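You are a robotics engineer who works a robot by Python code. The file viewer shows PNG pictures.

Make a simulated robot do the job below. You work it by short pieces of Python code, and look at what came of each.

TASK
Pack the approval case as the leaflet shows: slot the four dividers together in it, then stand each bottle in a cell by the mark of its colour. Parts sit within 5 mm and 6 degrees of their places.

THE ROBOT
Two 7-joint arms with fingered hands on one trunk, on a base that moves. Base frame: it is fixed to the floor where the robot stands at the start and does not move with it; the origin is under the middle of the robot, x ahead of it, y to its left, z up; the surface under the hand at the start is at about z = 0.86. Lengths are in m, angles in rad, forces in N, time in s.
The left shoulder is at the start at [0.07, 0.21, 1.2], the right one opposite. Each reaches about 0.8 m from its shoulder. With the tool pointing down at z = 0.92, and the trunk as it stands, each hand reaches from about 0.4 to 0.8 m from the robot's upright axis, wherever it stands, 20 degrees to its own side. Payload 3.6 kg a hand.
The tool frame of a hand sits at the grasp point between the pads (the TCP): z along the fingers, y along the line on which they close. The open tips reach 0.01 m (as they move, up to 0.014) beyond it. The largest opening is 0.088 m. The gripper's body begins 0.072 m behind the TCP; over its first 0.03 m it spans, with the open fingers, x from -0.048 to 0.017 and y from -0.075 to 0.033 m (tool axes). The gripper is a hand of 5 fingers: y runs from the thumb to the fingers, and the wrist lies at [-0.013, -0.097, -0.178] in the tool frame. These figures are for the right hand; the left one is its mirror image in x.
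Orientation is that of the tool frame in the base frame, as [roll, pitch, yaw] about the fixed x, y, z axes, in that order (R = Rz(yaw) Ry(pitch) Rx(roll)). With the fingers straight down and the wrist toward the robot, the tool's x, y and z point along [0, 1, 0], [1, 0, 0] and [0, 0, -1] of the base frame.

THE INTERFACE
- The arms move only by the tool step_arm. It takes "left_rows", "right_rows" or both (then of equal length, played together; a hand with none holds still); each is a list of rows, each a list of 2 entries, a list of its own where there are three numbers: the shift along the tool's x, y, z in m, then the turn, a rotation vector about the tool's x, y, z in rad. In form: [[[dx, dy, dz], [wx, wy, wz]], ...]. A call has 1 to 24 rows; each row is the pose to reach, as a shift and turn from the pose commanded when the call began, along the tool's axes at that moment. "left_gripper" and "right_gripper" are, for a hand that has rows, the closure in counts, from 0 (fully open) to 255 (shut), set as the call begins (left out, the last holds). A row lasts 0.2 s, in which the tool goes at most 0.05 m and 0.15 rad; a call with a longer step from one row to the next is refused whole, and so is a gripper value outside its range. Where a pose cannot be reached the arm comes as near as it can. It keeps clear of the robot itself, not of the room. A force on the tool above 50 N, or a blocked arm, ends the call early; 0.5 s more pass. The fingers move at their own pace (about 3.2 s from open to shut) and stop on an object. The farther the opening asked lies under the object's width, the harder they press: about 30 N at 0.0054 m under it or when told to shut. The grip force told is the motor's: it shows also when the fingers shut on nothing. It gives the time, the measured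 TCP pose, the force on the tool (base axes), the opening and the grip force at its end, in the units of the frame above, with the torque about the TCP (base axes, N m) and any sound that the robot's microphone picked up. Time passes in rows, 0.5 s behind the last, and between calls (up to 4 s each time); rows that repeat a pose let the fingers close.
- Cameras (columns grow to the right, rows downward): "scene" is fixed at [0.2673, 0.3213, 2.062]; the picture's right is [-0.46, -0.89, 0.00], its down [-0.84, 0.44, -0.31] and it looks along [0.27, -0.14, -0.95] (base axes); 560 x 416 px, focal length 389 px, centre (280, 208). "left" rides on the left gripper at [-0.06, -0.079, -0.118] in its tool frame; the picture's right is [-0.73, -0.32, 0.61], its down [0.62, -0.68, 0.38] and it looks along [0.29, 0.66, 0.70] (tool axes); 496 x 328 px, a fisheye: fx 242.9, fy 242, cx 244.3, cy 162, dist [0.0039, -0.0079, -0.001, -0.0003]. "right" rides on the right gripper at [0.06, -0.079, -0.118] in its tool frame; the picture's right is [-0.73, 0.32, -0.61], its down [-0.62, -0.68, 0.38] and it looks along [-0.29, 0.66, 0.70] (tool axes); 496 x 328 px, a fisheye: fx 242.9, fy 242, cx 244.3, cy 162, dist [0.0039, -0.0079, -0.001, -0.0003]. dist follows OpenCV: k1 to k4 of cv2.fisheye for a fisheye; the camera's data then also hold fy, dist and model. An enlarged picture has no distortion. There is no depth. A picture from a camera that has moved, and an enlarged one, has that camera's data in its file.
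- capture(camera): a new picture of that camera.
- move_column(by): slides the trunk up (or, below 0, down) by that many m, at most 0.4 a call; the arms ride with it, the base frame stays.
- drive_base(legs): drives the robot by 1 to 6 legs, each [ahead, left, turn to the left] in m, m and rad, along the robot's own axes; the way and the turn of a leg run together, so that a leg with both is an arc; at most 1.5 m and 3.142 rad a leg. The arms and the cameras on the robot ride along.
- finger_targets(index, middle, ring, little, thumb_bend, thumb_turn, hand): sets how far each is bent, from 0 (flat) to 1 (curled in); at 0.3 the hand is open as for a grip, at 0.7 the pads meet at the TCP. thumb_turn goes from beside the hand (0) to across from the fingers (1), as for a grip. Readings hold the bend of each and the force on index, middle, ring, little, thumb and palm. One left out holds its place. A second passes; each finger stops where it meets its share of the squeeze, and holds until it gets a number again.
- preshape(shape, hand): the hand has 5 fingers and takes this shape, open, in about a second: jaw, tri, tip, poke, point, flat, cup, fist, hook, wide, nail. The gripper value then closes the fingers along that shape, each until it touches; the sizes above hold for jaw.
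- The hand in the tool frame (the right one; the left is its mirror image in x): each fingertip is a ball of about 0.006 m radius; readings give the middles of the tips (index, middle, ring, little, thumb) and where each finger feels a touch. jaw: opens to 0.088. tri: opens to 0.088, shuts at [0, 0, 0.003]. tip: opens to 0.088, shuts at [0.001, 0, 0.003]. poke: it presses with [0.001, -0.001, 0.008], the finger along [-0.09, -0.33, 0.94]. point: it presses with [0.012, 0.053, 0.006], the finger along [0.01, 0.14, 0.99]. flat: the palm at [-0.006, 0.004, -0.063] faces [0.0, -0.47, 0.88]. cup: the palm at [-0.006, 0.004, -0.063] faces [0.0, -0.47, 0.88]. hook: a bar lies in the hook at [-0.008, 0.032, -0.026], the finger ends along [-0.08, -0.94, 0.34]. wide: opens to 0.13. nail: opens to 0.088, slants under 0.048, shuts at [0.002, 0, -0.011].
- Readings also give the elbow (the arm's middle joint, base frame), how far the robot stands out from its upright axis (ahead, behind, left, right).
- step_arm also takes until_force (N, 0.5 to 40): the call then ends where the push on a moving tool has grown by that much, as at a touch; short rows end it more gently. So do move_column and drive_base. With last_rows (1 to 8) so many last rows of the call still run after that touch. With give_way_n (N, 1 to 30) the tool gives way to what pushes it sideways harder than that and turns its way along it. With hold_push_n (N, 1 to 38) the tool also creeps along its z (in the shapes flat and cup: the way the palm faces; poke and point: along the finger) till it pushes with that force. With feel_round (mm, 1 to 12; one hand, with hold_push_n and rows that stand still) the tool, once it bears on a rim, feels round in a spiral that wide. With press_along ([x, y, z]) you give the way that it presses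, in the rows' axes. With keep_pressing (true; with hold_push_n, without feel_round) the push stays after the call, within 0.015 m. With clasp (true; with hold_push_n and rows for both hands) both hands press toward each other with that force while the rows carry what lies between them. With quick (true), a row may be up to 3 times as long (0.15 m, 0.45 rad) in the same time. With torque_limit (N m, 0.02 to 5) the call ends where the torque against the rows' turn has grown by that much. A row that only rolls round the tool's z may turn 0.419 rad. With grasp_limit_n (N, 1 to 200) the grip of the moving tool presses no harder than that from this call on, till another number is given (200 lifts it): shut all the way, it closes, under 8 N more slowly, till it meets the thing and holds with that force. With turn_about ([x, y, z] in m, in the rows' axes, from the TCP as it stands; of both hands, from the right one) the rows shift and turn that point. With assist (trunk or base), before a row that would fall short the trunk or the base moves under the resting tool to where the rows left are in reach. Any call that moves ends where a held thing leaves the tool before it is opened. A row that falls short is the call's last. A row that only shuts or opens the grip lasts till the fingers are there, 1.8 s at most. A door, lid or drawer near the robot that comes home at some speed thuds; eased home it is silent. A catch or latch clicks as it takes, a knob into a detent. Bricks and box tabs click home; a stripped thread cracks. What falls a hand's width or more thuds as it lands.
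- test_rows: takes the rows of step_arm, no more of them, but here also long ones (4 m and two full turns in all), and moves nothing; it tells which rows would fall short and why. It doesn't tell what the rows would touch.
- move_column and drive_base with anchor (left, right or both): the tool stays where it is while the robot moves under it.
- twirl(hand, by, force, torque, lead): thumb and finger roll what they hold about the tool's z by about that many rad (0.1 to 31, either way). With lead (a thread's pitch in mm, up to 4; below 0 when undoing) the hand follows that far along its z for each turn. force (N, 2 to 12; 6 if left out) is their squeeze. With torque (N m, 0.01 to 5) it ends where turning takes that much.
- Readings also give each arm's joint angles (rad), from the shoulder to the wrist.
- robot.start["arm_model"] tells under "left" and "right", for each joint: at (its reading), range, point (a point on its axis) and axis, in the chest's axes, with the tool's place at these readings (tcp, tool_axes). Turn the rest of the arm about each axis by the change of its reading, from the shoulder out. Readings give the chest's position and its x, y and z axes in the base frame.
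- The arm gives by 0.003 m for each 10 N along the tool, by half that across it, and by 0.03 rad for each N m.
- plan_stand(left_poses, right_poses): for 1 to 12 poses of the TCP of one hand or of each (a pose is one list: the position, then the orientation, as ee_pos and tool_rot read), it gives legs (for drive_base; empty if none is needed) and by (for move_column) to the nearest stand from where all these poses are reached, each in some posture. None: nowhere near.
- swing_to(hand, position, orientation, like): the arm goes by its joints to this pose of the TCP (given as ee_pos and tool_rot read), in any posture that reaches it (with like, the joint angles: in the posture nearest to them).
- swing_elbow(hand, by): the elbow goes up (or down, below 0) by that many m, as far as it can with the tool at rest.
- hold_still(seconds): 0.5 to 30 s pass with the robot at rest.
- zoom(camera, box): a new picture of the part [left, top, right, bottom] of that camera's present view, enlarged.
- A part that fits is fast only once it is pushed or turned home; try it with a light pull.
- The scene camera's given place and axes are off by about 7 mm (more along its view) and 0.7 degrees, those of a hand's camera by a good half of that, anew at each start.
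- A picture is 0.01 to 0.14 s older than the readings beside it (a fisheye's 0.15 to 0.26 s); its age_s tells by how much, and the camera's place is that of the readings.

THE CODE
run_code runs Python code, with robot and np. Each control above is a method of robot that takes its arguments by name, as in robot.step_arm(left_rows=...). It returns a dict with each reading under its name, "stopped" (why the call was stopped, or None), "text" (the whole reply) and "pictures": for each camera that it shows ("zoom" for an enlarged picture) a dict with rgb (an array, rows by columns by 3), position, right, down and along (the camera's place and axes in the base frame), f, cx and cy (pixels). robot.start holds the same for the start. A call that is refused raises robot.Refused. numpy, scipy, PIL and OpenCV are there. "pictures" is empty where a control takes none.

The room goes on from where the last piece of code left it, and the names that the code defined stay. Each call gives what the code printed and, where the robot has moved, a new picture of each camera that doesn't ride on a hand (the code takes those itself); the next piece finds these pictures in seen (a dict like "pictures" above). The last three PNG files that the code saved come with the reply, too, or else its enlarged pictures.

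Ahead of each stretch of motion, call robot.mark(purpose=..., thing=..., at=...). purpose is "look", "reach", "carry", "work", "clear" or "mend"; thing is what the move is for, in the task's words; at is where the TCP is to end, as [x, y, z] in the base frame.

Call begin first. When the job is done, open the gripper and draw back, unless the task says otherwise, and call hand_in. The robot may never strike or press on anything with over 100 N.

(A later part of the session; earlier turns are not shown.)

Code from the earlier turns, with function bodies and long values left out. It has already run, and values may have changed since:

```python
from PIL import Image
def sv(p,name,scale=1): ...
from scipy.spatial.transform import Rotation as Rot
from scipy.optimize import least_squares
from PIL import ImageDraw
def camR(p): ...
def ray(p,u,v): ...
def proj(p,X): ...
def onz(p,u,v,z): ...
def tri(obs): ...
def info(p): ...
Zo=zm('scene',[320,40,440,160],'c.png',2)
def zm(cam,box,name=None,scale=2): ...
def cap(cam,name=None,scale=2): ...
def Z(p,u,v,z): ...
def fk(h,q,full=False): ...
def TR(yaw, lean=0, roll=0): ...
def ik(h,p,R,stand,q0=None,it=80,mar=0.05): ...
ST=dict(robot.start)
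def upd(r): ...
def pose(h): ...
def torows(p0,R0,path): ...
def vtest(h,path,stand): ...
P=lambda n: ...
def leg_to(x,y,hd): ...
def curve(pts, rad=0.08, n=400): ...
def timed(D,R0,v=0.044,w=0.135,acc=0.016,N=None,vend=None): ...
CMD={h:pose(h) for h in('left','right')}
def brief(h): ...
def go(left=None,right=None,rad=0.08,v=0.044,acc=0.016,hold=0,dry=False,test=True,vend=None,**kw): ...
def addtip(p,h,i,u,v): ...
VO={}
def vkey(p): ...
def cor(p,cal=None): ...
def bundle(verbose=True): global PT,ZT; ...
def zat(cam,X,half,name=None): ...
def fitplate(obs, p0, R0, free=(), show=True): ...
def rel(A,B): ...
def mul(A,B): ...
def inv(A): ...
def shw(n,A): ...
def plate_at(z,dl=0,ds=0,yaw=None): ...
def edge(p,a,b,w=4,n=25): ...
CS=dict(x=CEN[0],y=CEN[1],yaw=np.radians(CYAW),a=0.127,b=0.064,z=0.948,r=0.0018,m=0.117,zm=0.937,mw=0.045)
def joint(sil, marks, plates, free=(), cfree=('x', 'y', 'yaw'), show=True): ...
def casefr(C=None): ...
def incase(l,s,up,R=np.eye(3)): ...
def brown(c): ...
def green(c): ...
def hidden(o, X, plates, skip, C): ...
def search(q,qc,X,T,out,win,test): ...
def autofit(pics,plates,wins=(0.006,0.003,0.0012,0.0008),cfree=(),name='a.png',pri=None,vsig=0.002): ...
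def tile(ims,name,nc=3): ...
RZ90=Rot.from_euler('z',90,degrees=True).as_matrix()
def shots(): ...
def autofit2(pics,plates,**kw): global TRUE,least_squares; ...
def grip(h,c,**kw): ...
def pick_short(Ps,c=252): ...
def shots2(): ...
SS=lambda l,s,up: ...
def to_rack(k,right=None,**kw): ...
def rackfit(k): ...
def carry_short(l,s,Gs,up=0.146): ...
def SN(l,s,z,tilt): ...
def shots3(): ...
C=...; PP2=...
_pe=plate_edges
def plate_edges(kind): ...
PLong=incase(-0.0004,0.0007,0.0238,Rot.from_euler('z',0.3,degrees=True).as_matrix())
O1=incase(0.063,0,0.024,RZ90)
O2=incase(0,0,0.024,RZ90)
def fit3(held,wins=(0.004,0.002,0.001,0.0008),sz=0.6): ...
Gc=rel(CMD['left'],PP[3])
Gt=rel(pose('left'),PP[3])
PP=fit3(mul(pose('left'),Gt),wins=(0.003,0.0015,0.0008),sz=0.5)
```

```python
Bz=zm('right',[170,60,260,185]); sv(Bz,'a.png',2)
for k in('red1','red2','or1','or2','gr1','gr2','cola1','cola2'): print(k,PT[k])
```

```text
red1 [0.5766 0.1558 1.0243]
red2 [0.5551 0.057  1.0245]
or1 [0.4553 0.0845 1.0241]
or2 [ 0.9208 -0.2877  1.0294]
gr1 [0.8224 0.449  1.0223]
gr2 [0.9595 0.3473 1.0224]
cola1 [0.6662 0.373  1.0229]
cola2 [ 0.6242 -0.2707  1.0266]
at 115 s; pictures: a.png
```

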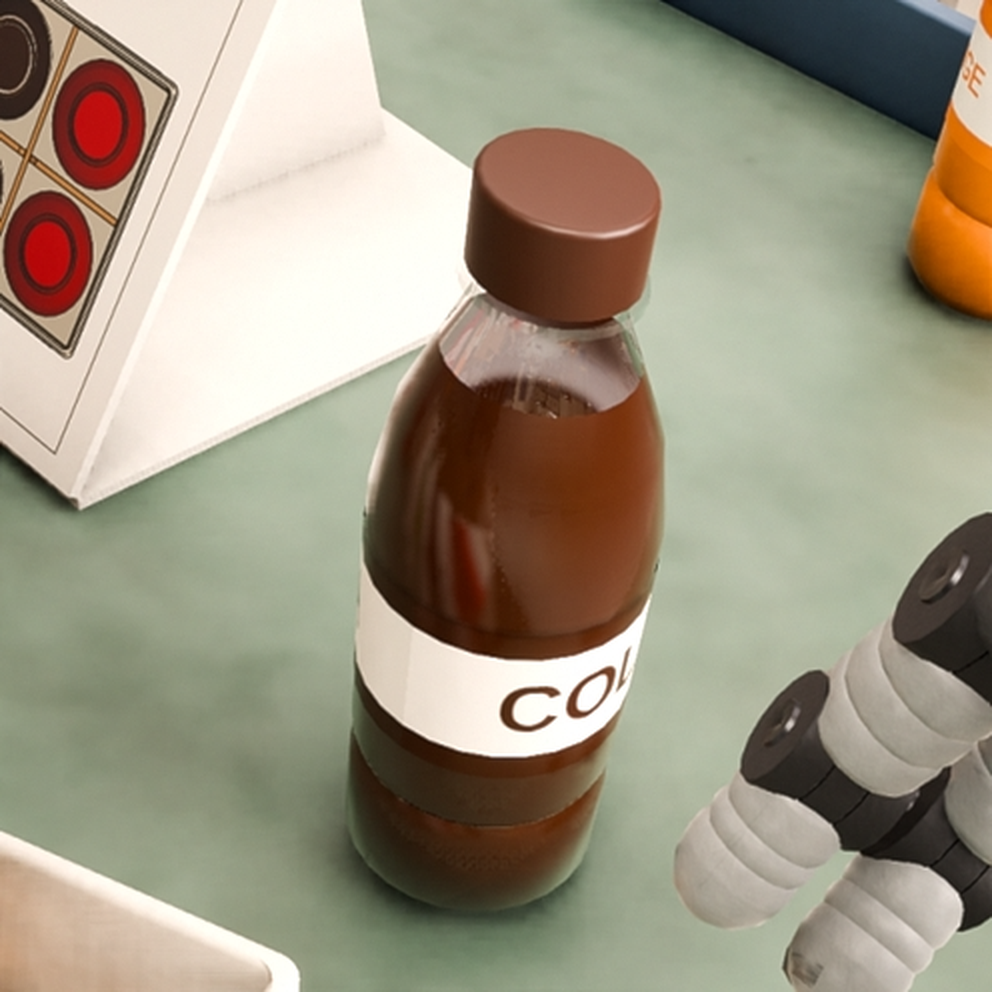

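```python
q=cor(Bz); X,e=tri([(q,567/2,181/2),(cor(Zo),738/2,608/2)]); print(X,e); ax=X[:2]
def rh(u,v):
    o,d=ray(q,u/2,v/2); t=(ax-o[:2])@d[:2]/(d[:2]@d[:2]); P_=o+t*d; return round(np.linalg.norm(P_[:2]-ax)*1000,1),round((P_[2]-ZT)*1000,1)
for a,b in[((472,180),(661,205)),((465,255),(648,280)),((440,335),(645,370)),((395,400),(664,440)),((372,470),(663,520)),((362,560),(652,600)),((354,660),(624,700)),((351,730),(606,760)),((348,810),(592,840))]: print(rh(*a),rh(*b))
def hit(u,v,r):
    o,d=ray(q,u/2,v/2); A=d[:2]@d[:2];B=(o[:2]-ax)@d[:2];Cc=(o[:2]-ax)@(o[:2]-ax)-r*r; t=(-B-np.sqrt(B*B-A*Cc))/A; return round(((o+t*d)[2]-ZT)*1000,1)
print('cap',hit(570,236,.015),hit(560,322,.015),'label',hit(510,659,.0275),hit(500,757,.0275),'groove',hit(480,825,.0275),'bottom',hit(475,909,.025))
def cell(l,s,z): return np.r_[incase(l,s,0)[0][:2],z]
g=np.r_[PT['gr1'][:2],1.018]; p0,R0_=CMD['left']; c=cell(0.0315,0.032,1.022)
for yw in(15,0):
  path=[(np.r_[p0[:2],1.09],R0_),([0.64,0.1,1.1],TR(-35)),(g+[0,0,0.08],TR(yw)),(g,TR(yw)),(g+[0,0,0.03],TR(yw)),(g+[-0.01,-0.01,0.19],TR(yw)),([0.66,0.12,1.21],TR(-20)),(c+[0,0,0.185],TR(-45)),(c,TR(-45))]
  for z in(1.30,1.36): print(yw,z,vtest('left',path,(0.068,0.065,-0.295,z))['text'].split('\n')[0])
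```

```text
[ 0.6245 -0.2716  1.0243] [0.3, 0.3]
(np.float64(14.8), np.float64(162.8)) (np.float64(14.9), np.float64(165.1))
(np.float64(14.7), np.float64(149.2)) (np.float64(15.2), np.float64(151.3))
(np.float64(17.4), np.float64(133.2)) (np.float64(17.7), np.float64(134.0))
(np.float64(23.9), np.float64(118.8)) (np.float64(23.6), np.float64(120.8))
(np.float64(27.0), np.float64(102.8)) (np.float64(26.7), np.float64(103.2))
(np.float64(27.7), np.float64(80.6)) (np.float64(28.2), np.float64(83.2))
(np.float64(27.9), np.float64(53.1)) (np.float64(27.4), np.float64(54.1))
(np.float64(27.6), np.float64(31.7)) (np.float64(26.7), np.float64(34.7))
(np.float64(27.0), np.float64(4.7)) (np.float64(27.8), np.float64(7.3))
cap 165.4 149.9 label 85.6 58.3 groove 36.9 bottom 4.5
15 1.3 every row is in reach
15 1.36 every row is in reach
0 1.3 every row is in reach
0 1.36 every row is in reach
at 115 s; pictures: scene
```

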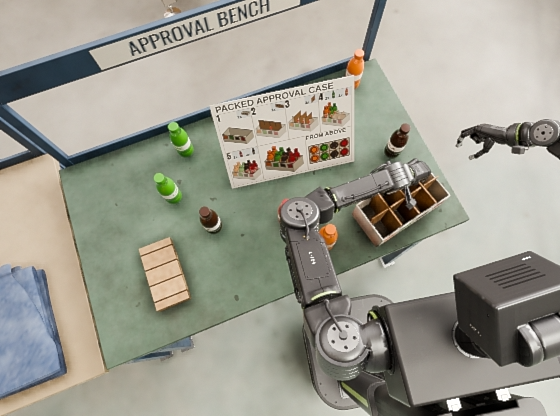

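```python
robot.mark(purpose='clear',thing='cross divider',at=list(CMD['left'][0]+[0,0,0.1]))
r=grip('left',200)
g=np.r_[PT['gr1'][:2],1.0175]; p0,R0_=CMD['left']
robot.mark(purpose='reach',thing='green bottle',at=list(g))
r=go(left=[(np.r_[p0[:2],1.09],R0_),([0.64,0.1,1.1],TR(-35)),(g+[0,0,0.085],TR(12)),(g+[0,0,0.035],TR(12))],rad=[0.06,0.2,0.045],left_gripper=100)
print(ST['left_joint angles'])
PH=np.array([[.0,.022],[.002,.025],[.006,.0272],[.012,.0275],[.095,.0275],[.103,.0268],[.112,.0254],[.12,.0235],[.127,.021],[.1335,.0175]])
def circle_pts(qc,B):
    # visible silhouette and ring samples of a bottle with base B[0] and axis B[1][:,2] (up)
    o=B[1].T@(qc['position']-B[0]); rho=np.hypot(o[0],o[1]); ph=np.arctan2(o[1],o[0]); out=[]
    for h,r_,kind in [(h,.0275,'body') for h in np.r_[0.009:0.033:0.003,0.041:0.056:0.003,0.089:0.096:0.003]]+[(h,.0278,'lab') for h in np.arange(0.061,0.084,0.003)]+[(h,.015,'cap') for h in np.arange(0.151,0.1635,0.002)]:
        if rho>r_*1.05:
            for sg in(-1,1):
                th=ph+sg*np.arccos(r_/rho); n=np.array([np.cos(th),np.sin(th),0]); out.append((n*r_+[0,0,h],np.array([0,0,1.]),n,kind))
    for h,r_,sg,kind in[(.0855,.0278,1,'ring'),(.058,.0278,-1,'ring')]:
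        if rho>r_*1.2:
            m=np.arccos(r_/rho)*0.8
            for th in ph+np.linspace(-m,m,14):
                n=np.array([np.cos(th),np.sin(th),0]); out.append((n*r_+[0,0,h],np.array([-n[1],n[0],0]),np.array([0,0,sg*1.]),kind))
    if o[2]>0.17:
        m=np.arccos(min(.015/rho,1))+0.15
        for th in ph+np.linspace(m,2*np.pi-m,18):
            n=np.array([np.cos(th),np.sin(th),0]); out.append((n*.0147+[0,0,.1647],np.array([-n[1],n[0],0]),n+[0,0,1.],'cap'))
    return out
COL={'g':lambda c:c[1]>c[0]*1.12 and c[1]>c[2]*1.45 and c[1]>40,'r':lambda c:c[0]>c[1]*1.6 and c[0]>c[2]*1.5 and c[1]<c[2]+22 and c[0]>50,
     'o':lambda c:c[0]>c[1]*1.17 and c[1]>c[2]*1.12 and c[0]>110,'c':lambda c:(c[0]>c[1]*1.15 and c[0]<190 and c[1]<c[2]+25) or c.max()<55}
white=lambda c:c.min()>105 and c.max()-c.min()<0.25*c.max() and c[0]>=c[1]-2
def botfit(pics,B,col,wins=(0.005,0.003,0.0015,0.001),pri=(.01,.01,.01,.1),name='a.png',sz=0.7,offs=None):
    x=np.zeros(5); un=lambda x:(B[0]+x[:3],Rot.from_rotvec([x[3],x[4],0]).as_matrix()@B[1]); isb=COL[col]
    for win in wins:
        Bc=un(x); M=[];dots=[]
        for j,q in enumerate(pics):
            qc=cor(q)
            for Xm,Tm,Nm,kind in circle_pts(qc,Bc):
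                X=Bc[0]+Bc[1]@Xm;T=Bc[1]@Tm; out=np.cross(T,X-qc['position']); out/=np.linalg.norm(out); out*=np.sign(out@Bc[1]@Nm)
                test={'ring':lambda a,b:white(a) and not white(b) and isb(b),'lab':lambda a,b:white(a) and not white(b) and b.max()>70}.get(kind,lambda a,b:isb(a) and (not isb(b) or (kind=='cap' and np.abs(a-b).sum()>60)) and b.max()>70)
                uv=search(q,qc,X,T,out,win,test)
                if uv is not None: M.append((*ray(qc,*uv),Xm,Tm)); dots.append((j,uv))
        O,Dd,Xm,Tm=[np.array([m[k] for m in M]) for k in range(4)]
        def res(x,det=False):
            p_,R_=un(x); n=np.cross(Dd,Tm@R_.T); n/=np.linalg.norm(n,axis=1)[:,None]; e=((O-p_-Xm@R_.T)*n).sum(1)
            return e if det else np.r_[np.sign(e)*np.sqrt(np.log1p((e/fs)**2))*fs/0.0008,x/np.r_[pri,pri[3]]]
        fs=max(0.0005,win/3); x=least_squares(res,x,x_scale=0.01).x
    Bc=un(x); e=res(x,True); ims=[]
    for j,q in enumerate(pics):
        im=Image.fromarray(q['rgb']).copy(); dr=ImageDraw.Draw(im); qc=cor(q)
        for h,r_ in[(0.006,.0272),(.165,.0147)]:
            th=np.linspace(0,2*np.pi,40); uv=proj(qc,Bc[0]+np.c_[r_*np.cos(th),r_*np.sin(th),th*0+h]@Bc[1].T); dr.line([tuple(a) for a in uv],fill=(0,255,255))
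        for (jj,uv),ee in zip(dots,e):
            if jj==j: dr.ellipse([uv[0]-2,uv[1]-2,uv[0]+1.5,uv[1]+1.5],fill=(0,0,255) if abs(ee)<0.0007 else (255,0,255))
        ims.append(im)
    if name: tile(ims,name); im=Image.open(name); im.resize((int(im.width*sz),int(im.height*sz))).save(name)
    print('base',Bc[0],'top',Bc[0]+Bc[1][:,2]*.165,'tilt',np.round(np.degrees(Bc[1][:2,2]),2),'n',[(int(sum(1 for (jj,_),ee in zip(dots,e) if jj==j and abs(ee)<.0007))) for j in range(len(pics))],'out',int((abs(e)>.0007).sum()))
    return Bc
def stand(k): return np.r_[PT[k][:2],ZT],np.eye(3)
def bzoom(cam,B,half=None): return zat(cam,[B[0],B[0]+B[1][:,2]*.165],half or (16 if cam=='scene' else 34))
B=botfit([bzoom('left',stand('gr1'))],stand('gr1'),'g',pri=(.01,.01,.001,.001),sz=1)
```

```text
left t 116.4 stop None pos [ 0.4779 -0.234   0.9594] err mm [ 0.1  0.2 -0.3] deg [0. 0. 0.] F [-0.1, 1.5, 0.2] M [0.01, -0.02, -0.01] w 0.0189 g 0.1 [0.0, 0.1, 0.1, 0.0, 0.0, 0.0]
left t 122.4 stop None pos [0.8217 0.4499 1.0533] err mm [-0.7  0.9  0.8] deg [ 0.24 -0.04 -0.24] F [-0.2, 0.6, 0.1] M [-0.01, 0.02, 0.01] w 0.0521 g 0.1 [0.1, 0.0, 0.0, 0.0, 0.0, 0.1]
{"left joints allow a turn about the tool's z of": [0.524, -1.047]}
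[1.347, 1.08, -1.414, 0.888, 1.272, -0.86, 0.405]
base [0.8215 0.4501 0.8584] top [0.8214 0.4502 1.0234] tilt [-0.02  0.02] n [87] out 0
at 122 s; pictures: scene, a.png
```

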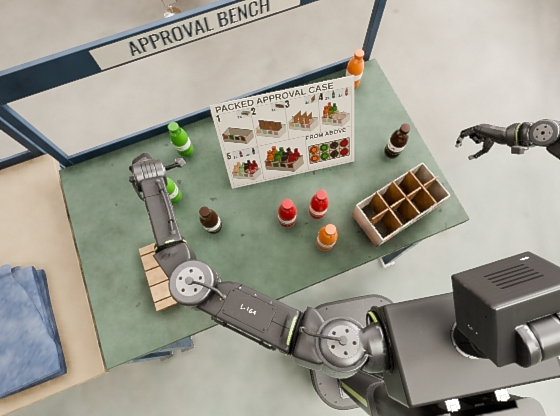

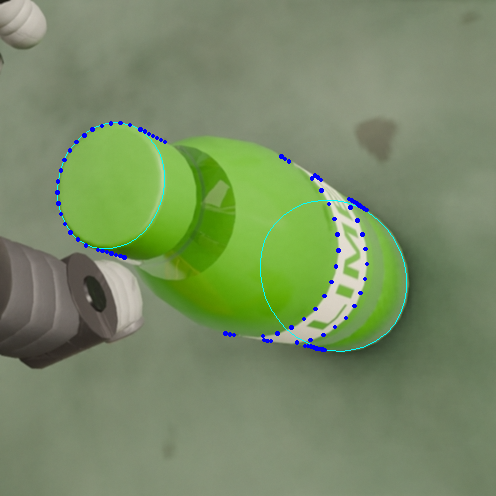

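```python
def take_pose(h,B,lean=2.5):
    d=np.r_[B[0][:2],1.0172]-pose(h)[0]
    return CMD[h][0]+d,CMD[h][1]@Rot.from_rotvec([-np.radians(lean),0,0]).as_matrix()
t=take_pose('left',B)
robot.mark(purpose='reach',thing='green bottle',at=list(t[0]))
go(left=[t],left_gripper=140); r=grip('left',255); print(ST['left_fingertips'],r.get('left_touch'))
assert ST['left_finger forces'][4]>10 and ST['left_width']>0.02
robot.mark(purpose='carry',thing='green bottle',at=list(cell(0.0315,0.032,1.022)))
r=go(left=[(t[0]+[0,0,0.03],t[1])],acc=0.007)
Bh=(B[0]+[0,0,0.03],B[1]); Bh=botfit([bzoom('left',Bh)],Bh,'g',pri=(.005,.005,.003,.1),sz=1); shw('cap in tool',rel(pose('left'),(Bh[0]+Bh[1][:,2]*.165,pose('left')[1])))
```

```text
left t 123.5 stop None pos [0.8218 0.4488 1.0174] err mm [-0.4 -0.4  1. ] deg [ 0.02  0.18 -0.3 ] F [-0.5, 0.7, -0.3] M [-0.02, 0.0, 0.02] w 0.0375 g 0.0 [0.0, 0.0, 0.1, 0.0, 0.1, 0.0]
{"left joints allow a turn about the tool's z of": [0.524, -1.047]}
left t 125.4 stop None pos [0.8218 0.449  1.0173] err mm [-0.4 -0.2  0.9] deg [-0.09  0.16 -0.3 ] F [0.1, -0.3, -0.3] M [-0.01, -0.02, -0.01] w 0.0153 g 21.3 [16.4, 13.6, 0.0, 0.0, 20.4, 0.1]
[[-0.0079, 0.0138, 0.0039], [0.0106, 0.0149, 0.0025], [0.0209, -0.006, -0.0522], [0.0302, -0.0074, -0.0557], [0.0017, -0.0186, 0.0016]] [[-0.0059, 0.0108, 0.0039], [0.0077, 0.0123, 0.0028], None, None, [0.001, -0.015, 0.0035]]
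Traceback (most recent call last):
  File "code63", line 8, in <module>
    assert ST['left_finger forces'][4]>10 and ST['left_width']>0.02
           ^^^^^^^^^^^^^^^^^^^^^^^^^^^^^^^^^^^^^^^^^^^^^^^^^^^^^^^^
AssertionError
at 125 s; pictures: scene
```

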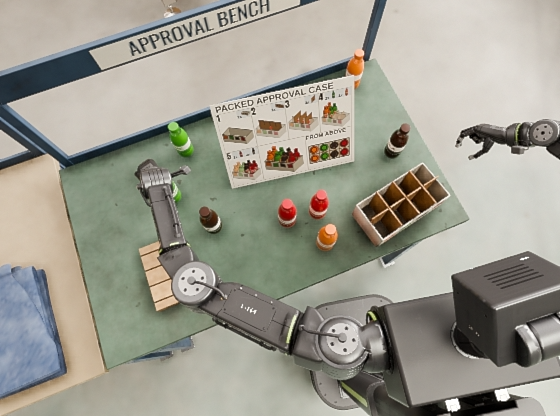

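```python
Bh=botfit([bzoom('left',B)],B,'g',pri=(.005,.005,.003,.1),sz=1); print(ST['left_bend'])
shw('cap in tool',rel(pose('left'),(Bh[0]+Bh[1][:,2]*.165,pose('left')[1])))
```

```text
base [0.8224 0.4481 0.8586] top [0.8228 0.4506 1.0236] tilt [0.11 0.87] n [74] out 2
[0.62, 0.62, 0.99, 1.0, 0.6, 1.0]
cap in tool [ 1.4  1.5 -6.2] mm [0. 0. 0.] deg
at 125 s; pictures: a.png
```

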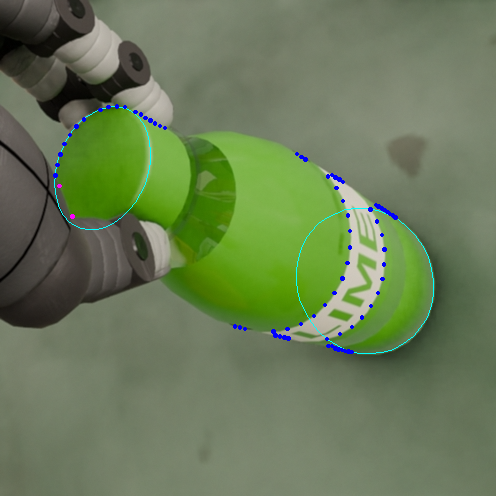

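```python
robot.mark(purpose='carry',thing='green bottle',at=list(cell(0.0315,0.032,1.022)))
Gb=rel(pose('left'),Bh)
r=go(left=[(t[0]+[0,0,0.04],t[1])],acc=0.008); print(ST['left_fingertips'])
Bh=mul(pose('left'),Gb); Bh=botfit([bzoom('left',Bh),bzoom('scene',Bh)],Bh,'g',pri=(.008,.008,.003,.1),sz=0.8); shw('cap in tool',rel(pose('left'),(Bh[0]+Bh[1][:,2]*.165,pose('left')[1])))
```

```text
left t 126.8 stop None pos [0.823  0.4501 1.0574] err mm [0.8 0.9 1. ] deg [-0.24  0.3  -0.13] F [-0.1, 0.6, -3.0] M [-0.02, 0.0, -0.01] w 0.0158 g 30.1 [18.1, 10.8, 0.1, 0.1, 28.8, 0.0]
{'left_touch': [[-0.0039, 0.0118, 0.0041], [0.0114, 0.0093, 0.0029], None, None, [-0.0016, -0.0156, 0.0018]], "left joints allow a turn about the tool's z of": [0.524, -1.047]}
[[-0.0049, 0.0154, 0.004], [0.0121, 0.0112, 0.0023], [0.0213, -0.0037, -0.0547], [0.0311, -0.0055, -0.0586], [-0.0026, -0.0179, 0.003]]
base [0.8211 0.4554 0.8998] top [0.8223 0.4504 1.0647] tilt [ 0.41 -1.71] n [72, 17] out 9
cap in tool [ 0.5 -0.3 -7.3] mm [0. 0. 0.] deg
at 127 s; pictures: scene, a.png
```

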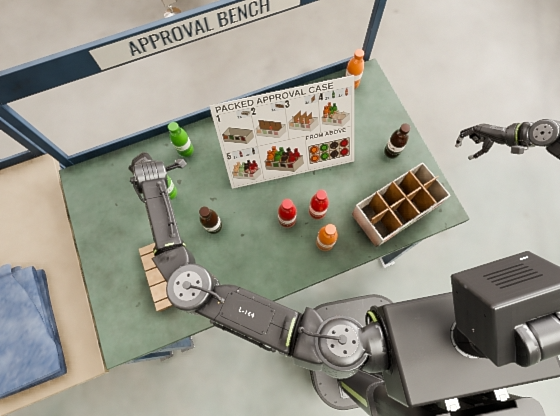

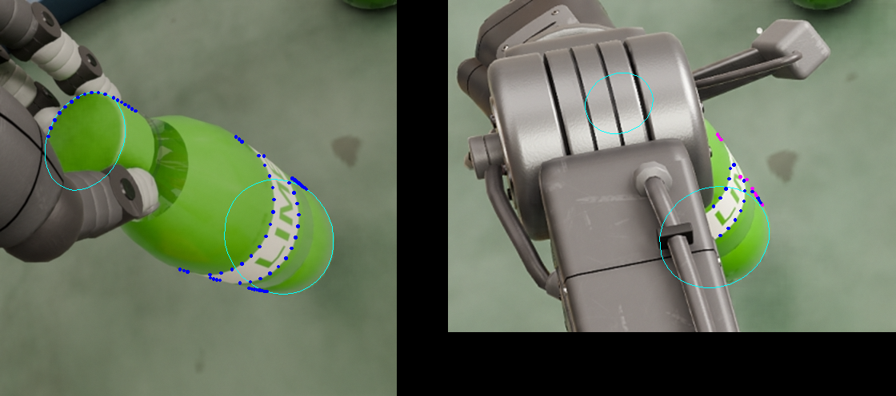

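```python
r=robot.capture(camera='left'); print({k:r[k] for k in r if k in('time','left_fingertips','left_finger forces')})
Gb=rel(pose('left'),Bh)
r=go(left=[(t[0]+[0,0,0.07],t[1])],acc=0.004,grasp_limit_n=18); print(ST['left_fingertips'])
Bh=mul(pose('left'),Gb); Bh=botfit([bzoom('left',Bh)],Bh,'g',pri=(.008,.008,.003,.1),sz=0.6); shw('cap in tool',rel(pose('left'),(Bh[0]+Bh[1][:,2]*.165,pose('left')[1])))
```

```text
{}
left t 128.4 stop None pos [0.8236 0.4509 1.0851] err mm [ 1.4  1.7 -1.3] deg [-0.17  0.26 -0.36] F [0.7, 0.5, -3.0] M [-0.02, 0.02, 0.01] w 0.0156 g 17.8 [16.0, 11.5, 0.0, 0.0, 18.4, 0.1]
{'left_touch': [[-0.0065, 0.0107, 0.0028], [0.0064, 0.0107, 0.0035], None, None, [0.0011, -0.016, 0.0034]], "left joints allow a turn about the tool's z of": [0.698, -1.047]}
[[-0.0097, 0.013, 0.0042], [0.0082, 0.0136, 0.0023], [0.0213, -0.0037, -0.0547], [0.0311, -0.0055, -0.0586], [0.0012, -0.02, 0.0018]]
base [0.8208 0.4509 0.9275] top [0.821  0.452  1.0925] tilt [0.1  0.36] n [74] out 1
cap in tool [ 1.6 -2.  -7.5] mm [0. 0. 0.] deg
at 128 s; pictures: scene, a.png
```

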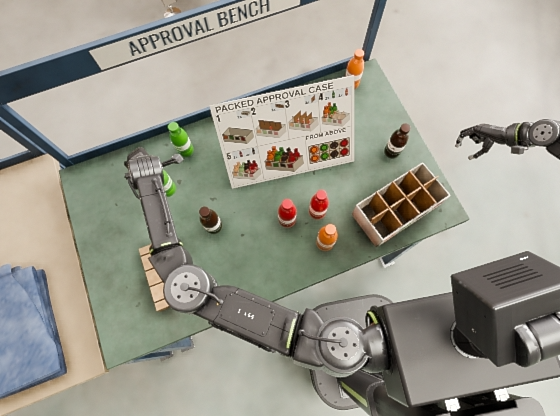

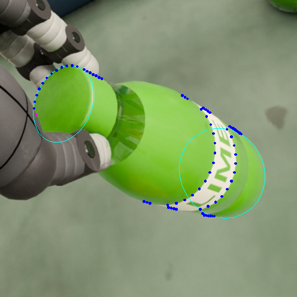

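```python
def upright(h,Bh,xyz,yaw=None,base=None):
    # tool pose that sets the held bottle upright with its base at xyz
    T=base or CMD[h]; a=Bh[1][:,2]; w=np.cross(a,[0,0,1.]); Rl=Rot.from_rotvec(w).as_matrix()
    if yaw is not None:
        y=(Rl@T[1])[:,1]; Rl=Rot.from_euler('z',np.radians(yaw)-np.arctan2(y[1],y[0])).as_matrix()@Rl
    return np.array(xyz)+Rl@(T[0]-Bh[0]),Rl@T[1]
Gb=rel(pose('left'),Bh)
hov=upright('left',Bh,cell(0.0315,0.032,0.983),-45,pose('left')); p0,R0_=CMD['left']
path=[(np.r_[p0[:2]-0.01,1.21],R0_),([0.66,0.12,1.21],TR(-20,2.5)),(np.r_[hov[0][:2],1.205],hov[1]),hov]
go(left=path+[(hov[0]-[0,0,0.12],hov[1])],rad=[0.06,0.2,0.05,0.01],dry=True)
r=go(left=path,rad=[0.06,0.2,0.05],acc=0.012); print(ST['left_fingertips'])
Bh=mul(pose('left'),Gb)
def incell(Bh):
    Q=rel(casefr(),Bh); print('in case: base',np.round(Q[0]*1000,1),'top',np.round((Q[0]+Q[1][:,2]*.165)*1000,1))
pics=[bzoom('left',Bh),bzoom('right',Bh),bzoom('scene',Bh)]
incell(botfit(pics[:1],Bh,'g',pri=(.008,.008,.003,.1),name=None))
Bh=botfit(pics,Bh,'g',pri=(.008,.008,.003,.1),sz=0.8); incell(Bh)
```

```text
rows 24 ok
left t 134.3 stop None pos [ 0.4734 -0.1413  1.1396] err mm [-1.8 -0.  -1. ] deg [ 0.12 -0.13 -0.09] F [0.2, -0.4, -3.3] M [0.0, -0.01, -0.03] w 0.0158 g 17.7 [14.8, 12.2, 0.1, 0.1, 18.4, 0.0]
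{'left_touch': [[-0.0066, 0.0105, 0.0045], [0.0053, 0.0116, 0.0041], None, None, [-0.0005, -0.0181, 0.0025]], "left joints allow a turn about the tool's z of": [2.094, -1.396]}
[[-0.0097, 0.013, 0.0042], [0.007, 0.0136, 0.0031], [0.0213, -0.0037, -0.0547], [0.0311, -0.0055, -0.0586], [-0.002, -0.02, 0.0028]]
base [ 0.4741 -0.1416  0.9813] top [ 0.4738 -0.1408  1.1463] tilt [-0.11  0.3 ] n [53] out 1
in case: base [ 28.5  31.2 -32. ] top [  29.4   31.  -197. ]
base [ 0.4729 -0.1405  0.9823] top [ 0.4726 -0.1408  1.1473] tilt [-0.09 -0.12] n [39, 68, 4] out 29
in case: base [ 29.8  30.1 -32.9] top [  29.5   29.8 -197.9]
at 134 s; pictures: scene, a.png
```

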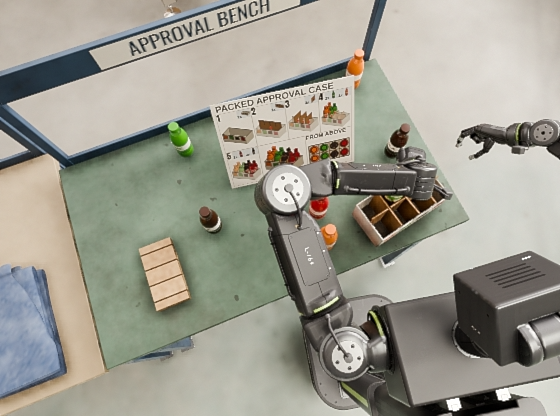

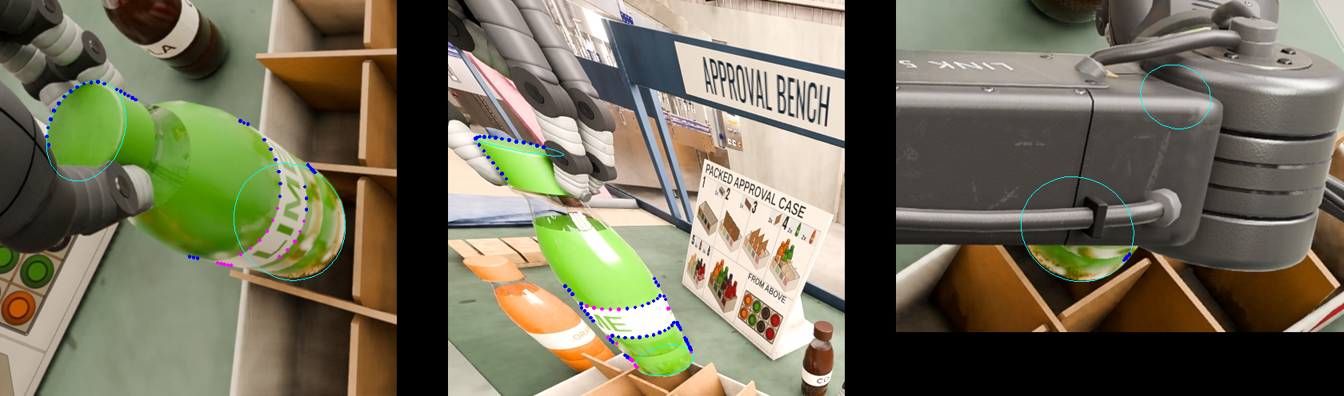

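```python
def plate_edges(kind):
    if kind=='O': return []
    E=[e for e in _pe(kind) if e[3][2]<0]
    for a,b,n1,n2 in _pe(kind):
        if n2[0]!=0: E.append((a,a+(b-a)*0.2,n1,n2))
    return E
GRID=[('L',incase(0,0.0005,0.024)),('S',incase(0.063,0,0.024,Rot.from_euler('z',91.2,degrees=True).as_matrix())),('S',incase(0,0,0.024,Rot.from_euler('z',89.1,degrees=True).as_matrix())),('S',incase(-0.063,0,0.024,RZ90))]
def locate(cams,l=0,show=True):
    global GRID
    pics=[]
    for c in cams:
        if c=='scene': pics.append(zm('scene',[348,160,456,250])); continue
        for l0,l1 in((0.0,0.13),(-0.13,0.0)):
            try: pics.append(zat(c,[incase(a,b,0.01)[0] for a in(l0,l1) for b in(-.067,.067)],4))
            except Exception as e: print('no view',c,l0)
    PP,C=autofit2(pics,GRID,wins=(0.003,0.002,0.001,0.0008),name='b.png' if show else None,pri=[(0.0004,0.006)]*4,vsig=0.0015,cfree=('x','y','yaw'))
    CS.update(C); GRID=[(k,P_) for (k,_),P_ in zip(GRID,PP)]
    for h,(p_,R_) in TRUE.items():
        q=[q for q in pics if q['cam']==h][0]; old=VO.get(vkey(q),np.zeros(6)); c=cor(q)['position']; p0,R0=pose(h); Rv=R_@R0.T
        VO[vkey(q)]=old+np.r_[p_-c-Rv@(p0-c),Rot.from_matrix(Rv).as_rotvec()]
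    # keep the grid model physical
    G2=[]
    for (k,P_),l0 in zip(GRID,(0,.063,0,-.063)):
        Q=rel(casefr(),P_); yaw=np.arctan2(Q[1][1,0],Q[1][0,0])
        G2.append((k,incase(np.clip(Q[0][0],l0-.0015,l0+.0015),np.clip(Q[0][1],-.0015,.0015),0.024,Rot.from_euler('z',yaw).as_matrix())))
    GRID=G2
    if show: im=Image.open('b.png'); im.resize((im.width//2,im.height//2)).save('b.png')
def cellc(i,sg):
    # i: 0 orange .. 3 red; sg +1 far, -1 near -> centre (l,s) between the walls as they stand
    s=sg*0.032; ls=[0.1267]
    for k,P_ in GRID[1:]:
        Q=rel(casefr(),P_); ls.append(Q[0][0]+Q[1][0,0]/Q[1][1,0]*s)
    ls.append(-0.1267); l=(ls[i]+ls[i+1])/2; Q=rel(casefr(),GRID[0][1]); s0=Q[0][1]+Q[1][1,0]*l
    return l,(s0+sg*0.0637)/2
locate(['left','right','scene'])
Bh=botfit(pics[:2],Bh,'g',pri=(.008,.008,.003,.1),name=None); incell(Bh); print(cellc(1,1))
```

```text
n {-4: 48, -3: 57, -2: 166, -1: 70, 0: 319, 1: 159, 2: 167, 3: 156} out 23 [('left', array([-2.2,  0. ,  0.1,  2.2, -5.5,  0.2])), ('right', array([ 0.3,  1. ,  0.3, -2.4, -0.9, -1.6]))] {'x': 0.0, 'y': 1.0, 'yaw': -0.9}
L top [ -1.    0.6 -23.7] rot [-0.21 -0.03  0.08] low corners [array([123.5,   1.2,  86.4]), array([-125.5,    0.8,   86.2])]
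S top [ 61.6  -1.6 -23.9] rot [ 0.02 -0.12  1.22] low corners [array([60.1, 59.8, 86.1]), array([ 62.7, -63.1,  86.1])]
S top [ -1.3   0.7 -24.2] rot [-0.15 -0.07 -0.89] low corners [array([-0.5, 62.5, 85.6]), array([ -2.4, -60.5,  86. ])]
S top [-64.    0.7 -24.1] rot [ 0.01 -0.24  0.08] low corners [array([-64.6,  62.2,  86. ]), array([-64.4, -60.8,  85.9])]
base [ 0.4733 -0.1408  0.9821] top [ 0.4724 -0.1406  1.1471] tilt [-0.33  0.07] n [52, 71] out 8
in case: base [ 28.5  30.3 -32.7] top [  28.8   29.4 -197.7]
(np.float64(0.030083622886914414), np.float64(0.03218615017293463))
at 134 s; pictures: b.png
```

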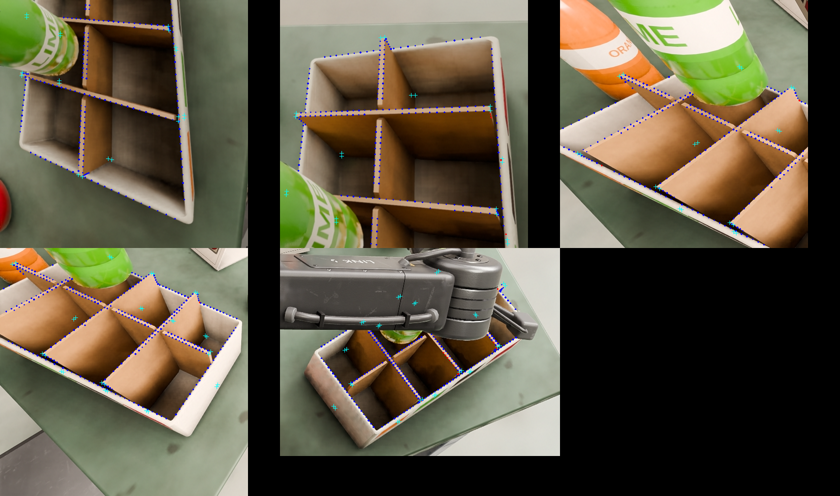

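```python
def lower(h,Bh,i,sg):
    l,s=cellc(i,sg); U=lambda z:upright(h,Bh,cell(l,s,z))
    r=go(**{h:[U(0.977),U(0.8605)]},rad=0.002,v=0.008,acc=0.004,vend=0.0015,until_force=4); return r
Gb=rel(pose('left'),Bh)
r=lower('left',Bh,1,1)
Bh=mul(pose('left'),Gb); incell(Bh); tile([bzoom('left',Bh),bzoom('right',Bh)],'a.png')
```

```text
left t 140.2 stop stopped in row 18 (left hand): the force on the tool changed by as much as was asked; the commanded pose now lies on the row's line, as far along as the tool got pos [ 0.4772 -0.1384  1.0218] err mm [0. 0. 0.] deg [0. 0. 0.] F [-0.3, -0.3, -3.1] M [-0.04, 0.0, -0.02] w 0.0159 g 17.9 [14.7, 12.2, 0.0, 0.1, 18.5, 0.0]
{'left_touch': [[-0.0058, 0.0112, 0.0036], [0.0051, 0.0122, 0.0032], None, None, [-0.0003, -0.0181, 0.0026]], "left joints allow a turn about the tool's z of": [0.698, -1.571], 'stopped in row 18 (left hand)': "the force on the tool changed by as much as was asked; the commanded pose now lies on the row's line, as far along as the tool got"}
in case: base [32.1 33.1 85.1] top [ 31.2  33.6 -79.9]
at 140 s; pictures: scene, a.png
```

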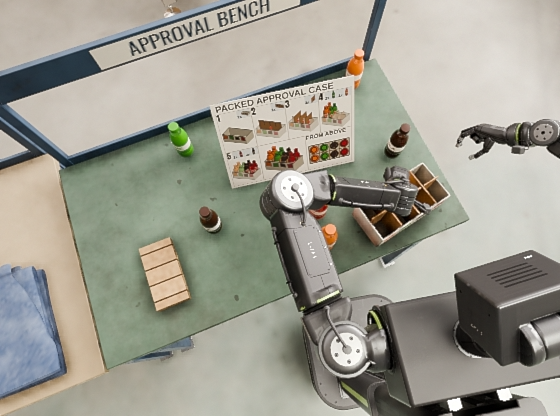

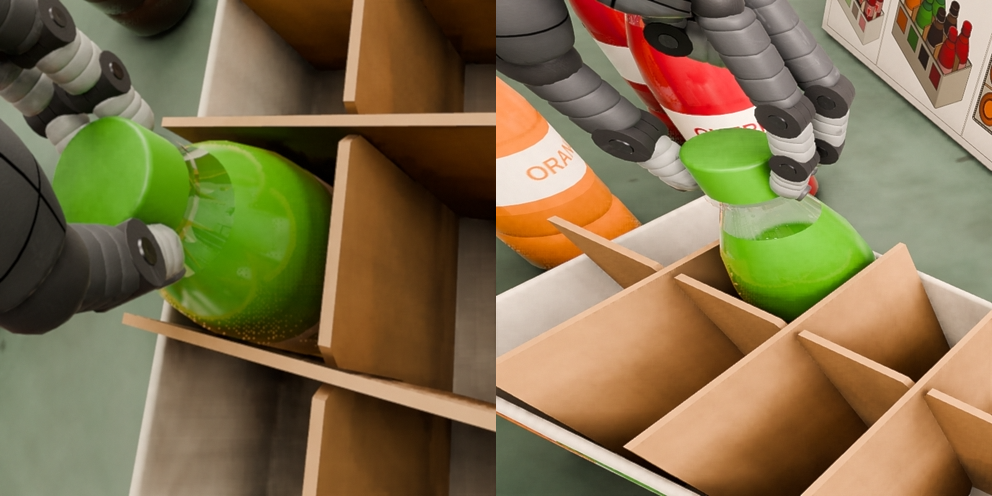

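```python
robot.mark(purpose='clear',thing='green bottle',at=list(CMD['left'][0]+[0,0,0.06]))
r=grip('left',115)
g=np.r_[PT['or1'][:2],1.0175]; p0,R0_=CMD['left']
for yw in(-50,-60,-75):
  for sg in(1,-1):
    c=cell(0.0945,0.032*sg,1.022)
    path=[(np.r_[p0[:2],1.085],R0_),(g+[0,0,0.068],TR(yw)),(g,TR(yw,2.5)),(g+[0,0,0.145],TR(yw,2.5)),(c+[0,0,0.14],TR(-50,2.5)),(c,TR(-50,2.5))]
    print(yw,sg,robot.test_rows(left_rows=torows(*CMD['left'],path))['text'].split('\n')[0])
```

```text
left t 141.9 stop None pos [ 0.4771 -0.1379  1.0216] err mm [-0.1  0.5 -0.2] deg [0. 0. 0.] F [0.1, -0.5, 0.4] M [-0.03, 0.01, 0.0] w 0.0485 g 0.1 [0.1, 0.1, 0.1, 0.0, 0.0, 0.0]
-50 1 left hand would fall short: row 2, 3, 4, 5 (row 2: joint 4 at its end (1 is at the shoulder); short by 0.039 m and 0.017 rad; another posture of the arm reaches the last pose; with assist the robot looks for a place from which the rows are in reach)
-50 -1 left hand would fall short: row 2, 3, 4, 5 (row 2: joint 4 at its end (1 is at the shoulder); short by 0.039 m and 0.017 rad; another posture of the arm reaches the last pose; with assist the robot looks for a place from which the rows are in reach)
-60 1 left hand would fall short: row 2, 4, 5 (row 2: joint 4 at its end (1 is at the shoulder); short by 0.012 m and 0.017 rad; another posture of the arm reaches the last pose; with assist the robot looks for a place from which the rows are in reach)
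-60 -1 left hand would fall short: row 2, 4, 5 (row 2: joint 4 at its end (1 is at the shoulder); short by 0.012 m and 0.017 rad; another posture of the arm reaches the last pose; with assist the robot looks for a place from which the rows are in reach)
-75 1 every row is in reach
-75 -1 every row is in reach
at 142 s; pictures: scene
```

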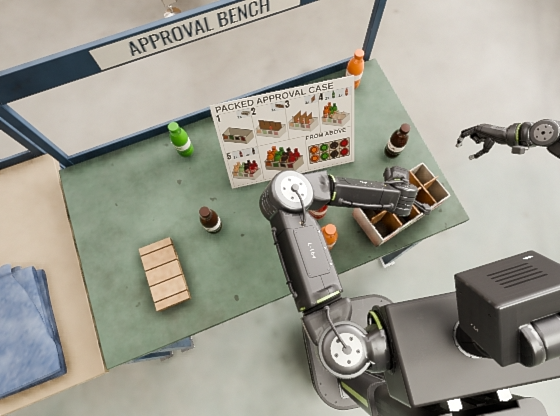

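```python
robot.mark(purpose='reach',thing='orange bottle',at=list(g))
r=go(left=[(np.r_[p0[:2],1.085],R0_),(g+[0,0,0.07],TR(-78)),(g+[0,0,0.035],TR(-78))],rad=[0.035,0.03],left_gripper=100)
B=botfit([bzoom('left',stand('or1'))],stand('or1'),'o',pri=(.01,.01,.001,.001),sz=0.6)
```

```text
left t 145.2 stop None pos [0.4549 0.0844 1.0529] err mm [-0.4 -0.1  0.4] deg [-0.23 -0.17 -0.03] F [0.0, 0.6, 0.0] M [-0.01, -0.01, 0.01] w 0.0537 g 0.0 [0.0, 0.0, 0.0, 0.0, 0.0, 0.0]
{"left joints allow a turn about the tool's z of": [3.491, -0.175]}
base [0.4553 0.0856 0.8591] top [0.4553 0.0856 1.0241] tilt [0.01 0.  ] n [78] out 0
at 145 s; pictures: scene, a.png
```

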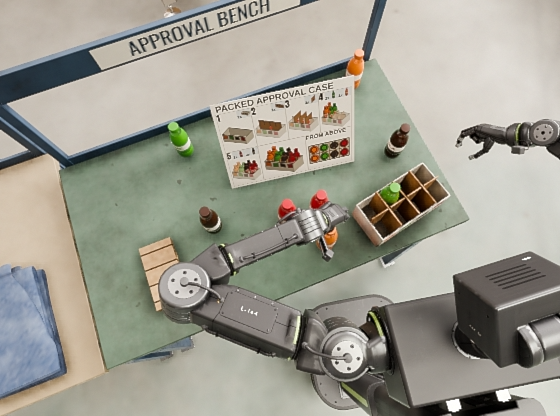

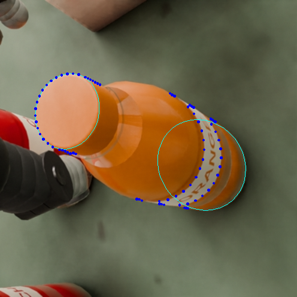

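```python
def take(h,B,thing):
    t=take_pose(h,B); robot.mark(purpose='reach',thing=thing,at=list(t[0]))
    go(**{h:[t],h+'_gripper':140}); r=grip(h,255,grasp_limit_n=18); print(ST[h+'_fingertips'])
    f=ST[h+'_finger forces']; tp=np.array(ST[h+'_fingertips'])
    assert f[4]>10 and min(f[:2])>4 and tp[0,1]-tp[4,1]>0.027
    return rel(pose(h),B)
Gb=take('left',B,'orange bottle')
hov=upright('left',B,cell(*cellc(0,1),0.983),-58,pose('left')); p0,R0_=CMD['left']
path=[(np.r_[p0[:2],1.165],R0_),(np.r_[hov[0][:2],1.165],hov[1]),hov]
go(left=path+[(hov[0]-[0,0,0.12],hov[1])],rad=[0.05,0.02,0.01],dry=True)
robot.mark(purpose='carry',thing='orange bottle',at=list(hov[0]-[0,0,0.12]))
r=go(left=path,rad=[0.05,0.02],acc=0.009,vend=0.008); print(ST['left_fingertips'])
def measure(h,Gb,col,cams=('left','right')):
    Bh=mul(pose(h),Gb); locate(list(cams)+['scene'],show=False)
    Bh=botfit([bzoom(c,Bh) for c in cams],Bh,col,pri=(.008,.008,.003,.1),sz=0.7); incell(Bh); return Bh
Bh=measure('left',Gb,'o'); print(cellc(0,1))
```

```text
left t 146.4 stop None pos [0.4561 0.0852 1.015 ] err mm [ 0.4 -0.5 -1.8] deg [-0.26  0.12 -0.14] F [0.2, -0.1, -0.6] M [0.0, 0.0, 0.01] w 0.0397 g 0.1 [0.0, 0.1, 0.0, 0.0, 0.0, 0.0]
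{"left joints allow a turn about the tool's z of": [0.175, -0.524]}
left t 148.2 stop None pos [0.4563 0.0852 1.0151] err mm [ 0.6 -0.5 -1.7] deg [-0.26  0.12 -0.02] F [-0.7, 1.3, 0.8] M [0.0, 0.02, 0.0] w 0.0231 g 12.9 [5.6, 5.1, 0.1, 0.0, 10.4, 0.1]
[[-0.0069, 0.0165, 0.003], [0.0068, 0.0155, 0.0027], [0.0208, -0.0069, -0.0508], [0.0295, -0.0075, -0.0558], [0.0003, -0.018, 0.0021]]
rows 13 ok
left t 151.9 stop None pos [ 0.4701 -0.0758  1.1371] err mm [ 0.  -0.2 -1.9] deg [-0.12 -0.13  0.04] F [0.6, 0.6, -2.9] M [0.04, 0.01, -0.02] w 0.0213 g 17.5 [8.6, 6.7, 0.1, 0.0, 15.5, 0.0]
{'left_touch': [[-0.0057, 0.0139, 0.0026], [0.0077, 0.0126, 0.0033], None, None, [-0.0001, -0.0142, 0.0019]], "left joints allow a turn about the tool's z of": [2.269, -2.094]}
[[-0.0069, 0.0165, 0.003], [0.0082, 0.0151, 0.0023], [0.0205, -0.0042, -0.0557], [0.0298, -0.0034, -0.0588], [0.0, -0.0182, 0.003]]
n {-4: 53, -3: 64, -2: 167, -1: 60, 0: 343, 1: 127, 2: 189, 3: 213} out 21 [('left', array([-1.3, -1.2,  0.3, -0.5, -3.7,  0.7])), ('right', array([ 0.6,  0.5,  0.8, -3.6,  0.2, -1.7]))] {'x': 0.0, 'y': -0.9, 'yaw': -0.1}
L top [ -0.9   0.7 -23.7] rot [-0.08  0.05  0.04] low corners [array([123.7,   0.9,  86.2]), array([-125.3,    0.7,   86.4])]
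S top [ 62.3  -1.6 -24. ] rot [ 0.02 -0.05  0.86] low corners [array([61.3, 59.9, 86. ]), array([ 63.2, -63.1,  86. ])]
S top [ -1.2   0.8 -24.2] rot [ 0.02 -0.04 -1.02] low corners [array([-0.2, 62.3, 85.8]), array([ -2.3, -60.7,  85.8])]
S top [-63.9   0.7 -24.1] rot [ 0.18 -0.82  0.06] low corners [array([-65.6,  61.8,  86.1]), array([-65.4, -61.2,  85.7])]
base [ 0.4733 -0.0772  0.9814] top [ 0.4686 -0.0787  1.1463] tilt [-1.62 -0.52] n [65, 63] out 3
in case: base [ 92.7  36.4 -32. ] top [  91.6   31.6 -196.9]
(np.float64(0.09428467836190102), np.float64(0.032210588722934544))
at 152 s; pictures: scene, a.png
```

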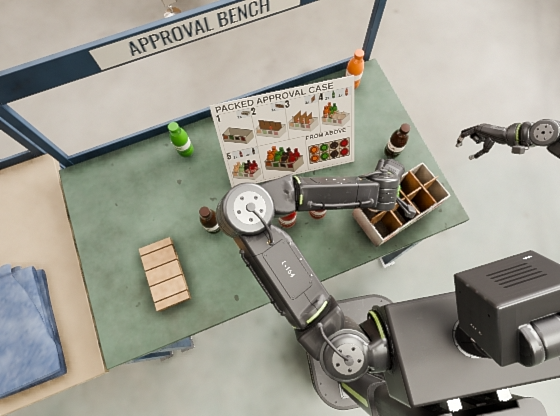

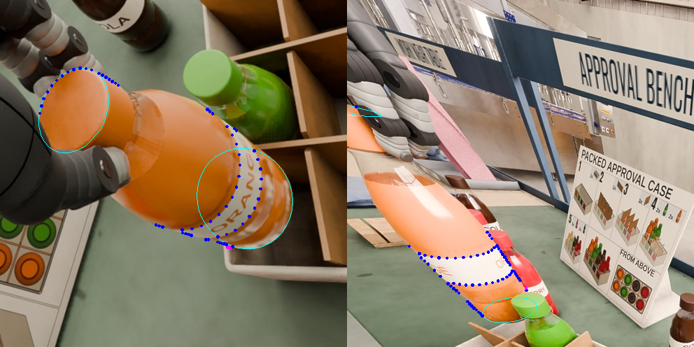

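```python
Gb=rel(pose('left'),Bh)
r=lower('left',Bh,0,1)
Bh=mul(pose('left'),Gb); incell(Bh); tile([bzoom('left',Bh),bzoom('right',Bh)],'a.png'); Image.open('a.png').resize((694,347)).save('a.png')
```

```text
left t 157.9 stop stopped in row 18 (left hand): the force on the tool changed by as much as was asked; the commanded pose now lies on the row's line, as far along as the tool got pos [ 0.4711 -0.073   1.0194] err mm [0. 0. 0.] deg [0. 0. 0.] F [-0.1, 0.0, -0.3] M [0.0, -0.01, 0.0] w 0.0199 g 18.0 [9.2, 7.0, 0.0, 0.0, 16.3, 0.0]
{'left_touch': [[-0.0084, 0.0142, 0.0033], [0.0048, 0.0127, 0.0031], None, None, [-0.0025, -0.0145, 0.0024]], "left joints allow a turn about the tool's z of": [0.698, -2.443], 'stopped in row 18 (left hand)': "the force on the tool changed by as much as was asked; the commanded pose now lies on the row's line, as far along as the tool got"}
in case: base [94.  32.8 85.7] top [ 94.4  33.2 -79.3]
at 158 s; pictures: scene, a.png
```

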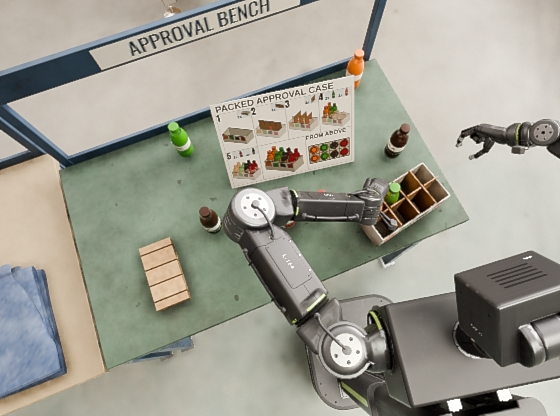

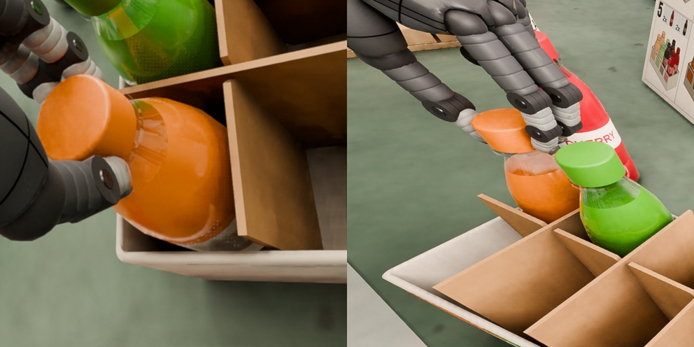

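```python
robot.mark(purpose='clear',thing='orange bottle',at=list(CMD['left'][0]+[0,0,0.08]))
r=grip('left',120)
PT['or2']=Z(Zo,417,90,1.024); print(PT['or2'],'post',Z(Zo,450,153,ZT),Z(Zo,486,140,ZT),'corner',Z(Zo,528,127,ZT))
gl=np.r_[PT['gr2'][:2],1.0175]; gr=np.r_[PT['or2'][:2],1.0175]
for st in[(0.20,0.06,-0.09,1.30),(0.215,0.06,-0.09,1.30),(0.23,0.06,-0.09,1.30)]:
    pl=[([0.64,0.02,1.1],TR(-40)),([0.72,0.33,1.11],TR(-10)),(gl+[0,0,0.07],TR(-4)),(gl,TR(-4,2.5)),(gl+[0,0,0.08],TR(-4,2.5)),(gl+[-0.1,0.01,0.19],TR(-4,2.5))]
    pr=[([0.70,-0.3,1.11],TR(12)),(gr+[0,0,0.07],TR(8)),(gr,TR(8,2.5)),(gr+[0,0,0.08],TR(8,2.5)),(gr+[-0.1,-0.01,0.19],TR(8,2.5))]
    print(st,vtest('left',pl,st)['text'].split('\n')[0],'|',vtest('right',pr,st)['text'].split('\n')[0],np.round(ik('left',gl,TR(-4,2.5),st)[0],2),np.round(ik('right',gr,TR(8,2.5),st)[0],2))
for st in[(0.03,0.0,-0.09,1.30),(0.03,0.0,-0.09,1.36),(0.0,0.0,-0.09,1.30)]:
    c=cell(0.0315,-0.032,1.022); c2=cell(0.0945,-0.032,1.022); c3=cell(-0.0315,-0.032,1.022); c4=cell(-0.0945,0.032,1.022)
    pl=[([0.68,0.3,1.21],TR(-4,2.5)),(c+[0,0,0.19],TR(-50,2.5)),(c,TR(-50,2.5)),(c4+[0,0,0.19],TR(-50,2.5)),(c4,TR(-50,2.5))]
    pr=[([0.64,-0.36,1.21],TR(8,2.5)),(c2+[0,0,0.19],TR(50,2.5)),(c2,TR(50,2.5)),(c3+[0,0,0.19],TR(50,2.5)),(c3,TR(50,2.5))]
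    print(st,vtest('left',pl,st)['text'].split('\n')[0],'|',vtest('right',pr,st)['text'].split('\n')[0])
```

```text
left t 159.8 stop None pos [ 0.4709 -0.073   1.0196] err mm [-0.2  0.   0.2] deg [0. 0. 0.] F [0.2, 0.2, -0.2] M [0.0, -0.01, 0.0] w 0.0468 g 0.2 [0.0, 0.0, 0.0, 0.0, 0.1, 0.0]
[ 0.9242 -0.2908  1.024 ] post [ 0.9861 -0.3827  0.8586] [ 0.9842 -0.404   0.8586] corner [ 0.9807 -0.4282  0.8586]
(0.2, 0.06, -0.09, 1.3) every row is in reach | right hand would fall short: row 2, 3 (row 2: the arm is stretched; short by 0.004 m and 0.0 rad; another posture of the arm reaches the last pose; with assist the robot looks for a place from which the rows are in reach) [ 1.24  0.52 -1.08  0.57  1.13 -0.81  0.03] [ 1.33  0.26 -0.95  0.2   1.27 -0.79 -0.46]
(0.215, 0.06, -0.09, 1.3) every row is in reach | every row is in reach [ 1.21  0.62 -1.13  0.77  1.11 -0.83  0.16] [ 1.25  0.42 -1.06  0.53  1.25 -0.83 -0.24]
(0.23, 0.06, -0.09, 1.3) every row is in reach | every row is in reach [ 1.18  0.7  -1.16  0.92  1.08 -0.84  0.26] [ 1.22  0.53 -1.12  0.74  1.23 -0.84 -0.09]
(0.03, 0.0, -0.09, 1.3) every row is in reach | every row is in reach
(0.03, 0.0, -0.09, 1.36) every row is in reach | every row is in reach
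(0.0, 0.0, -0.09, 1.3) every row is in reach | every row is in reach
at 160 s; pictures: scene
```

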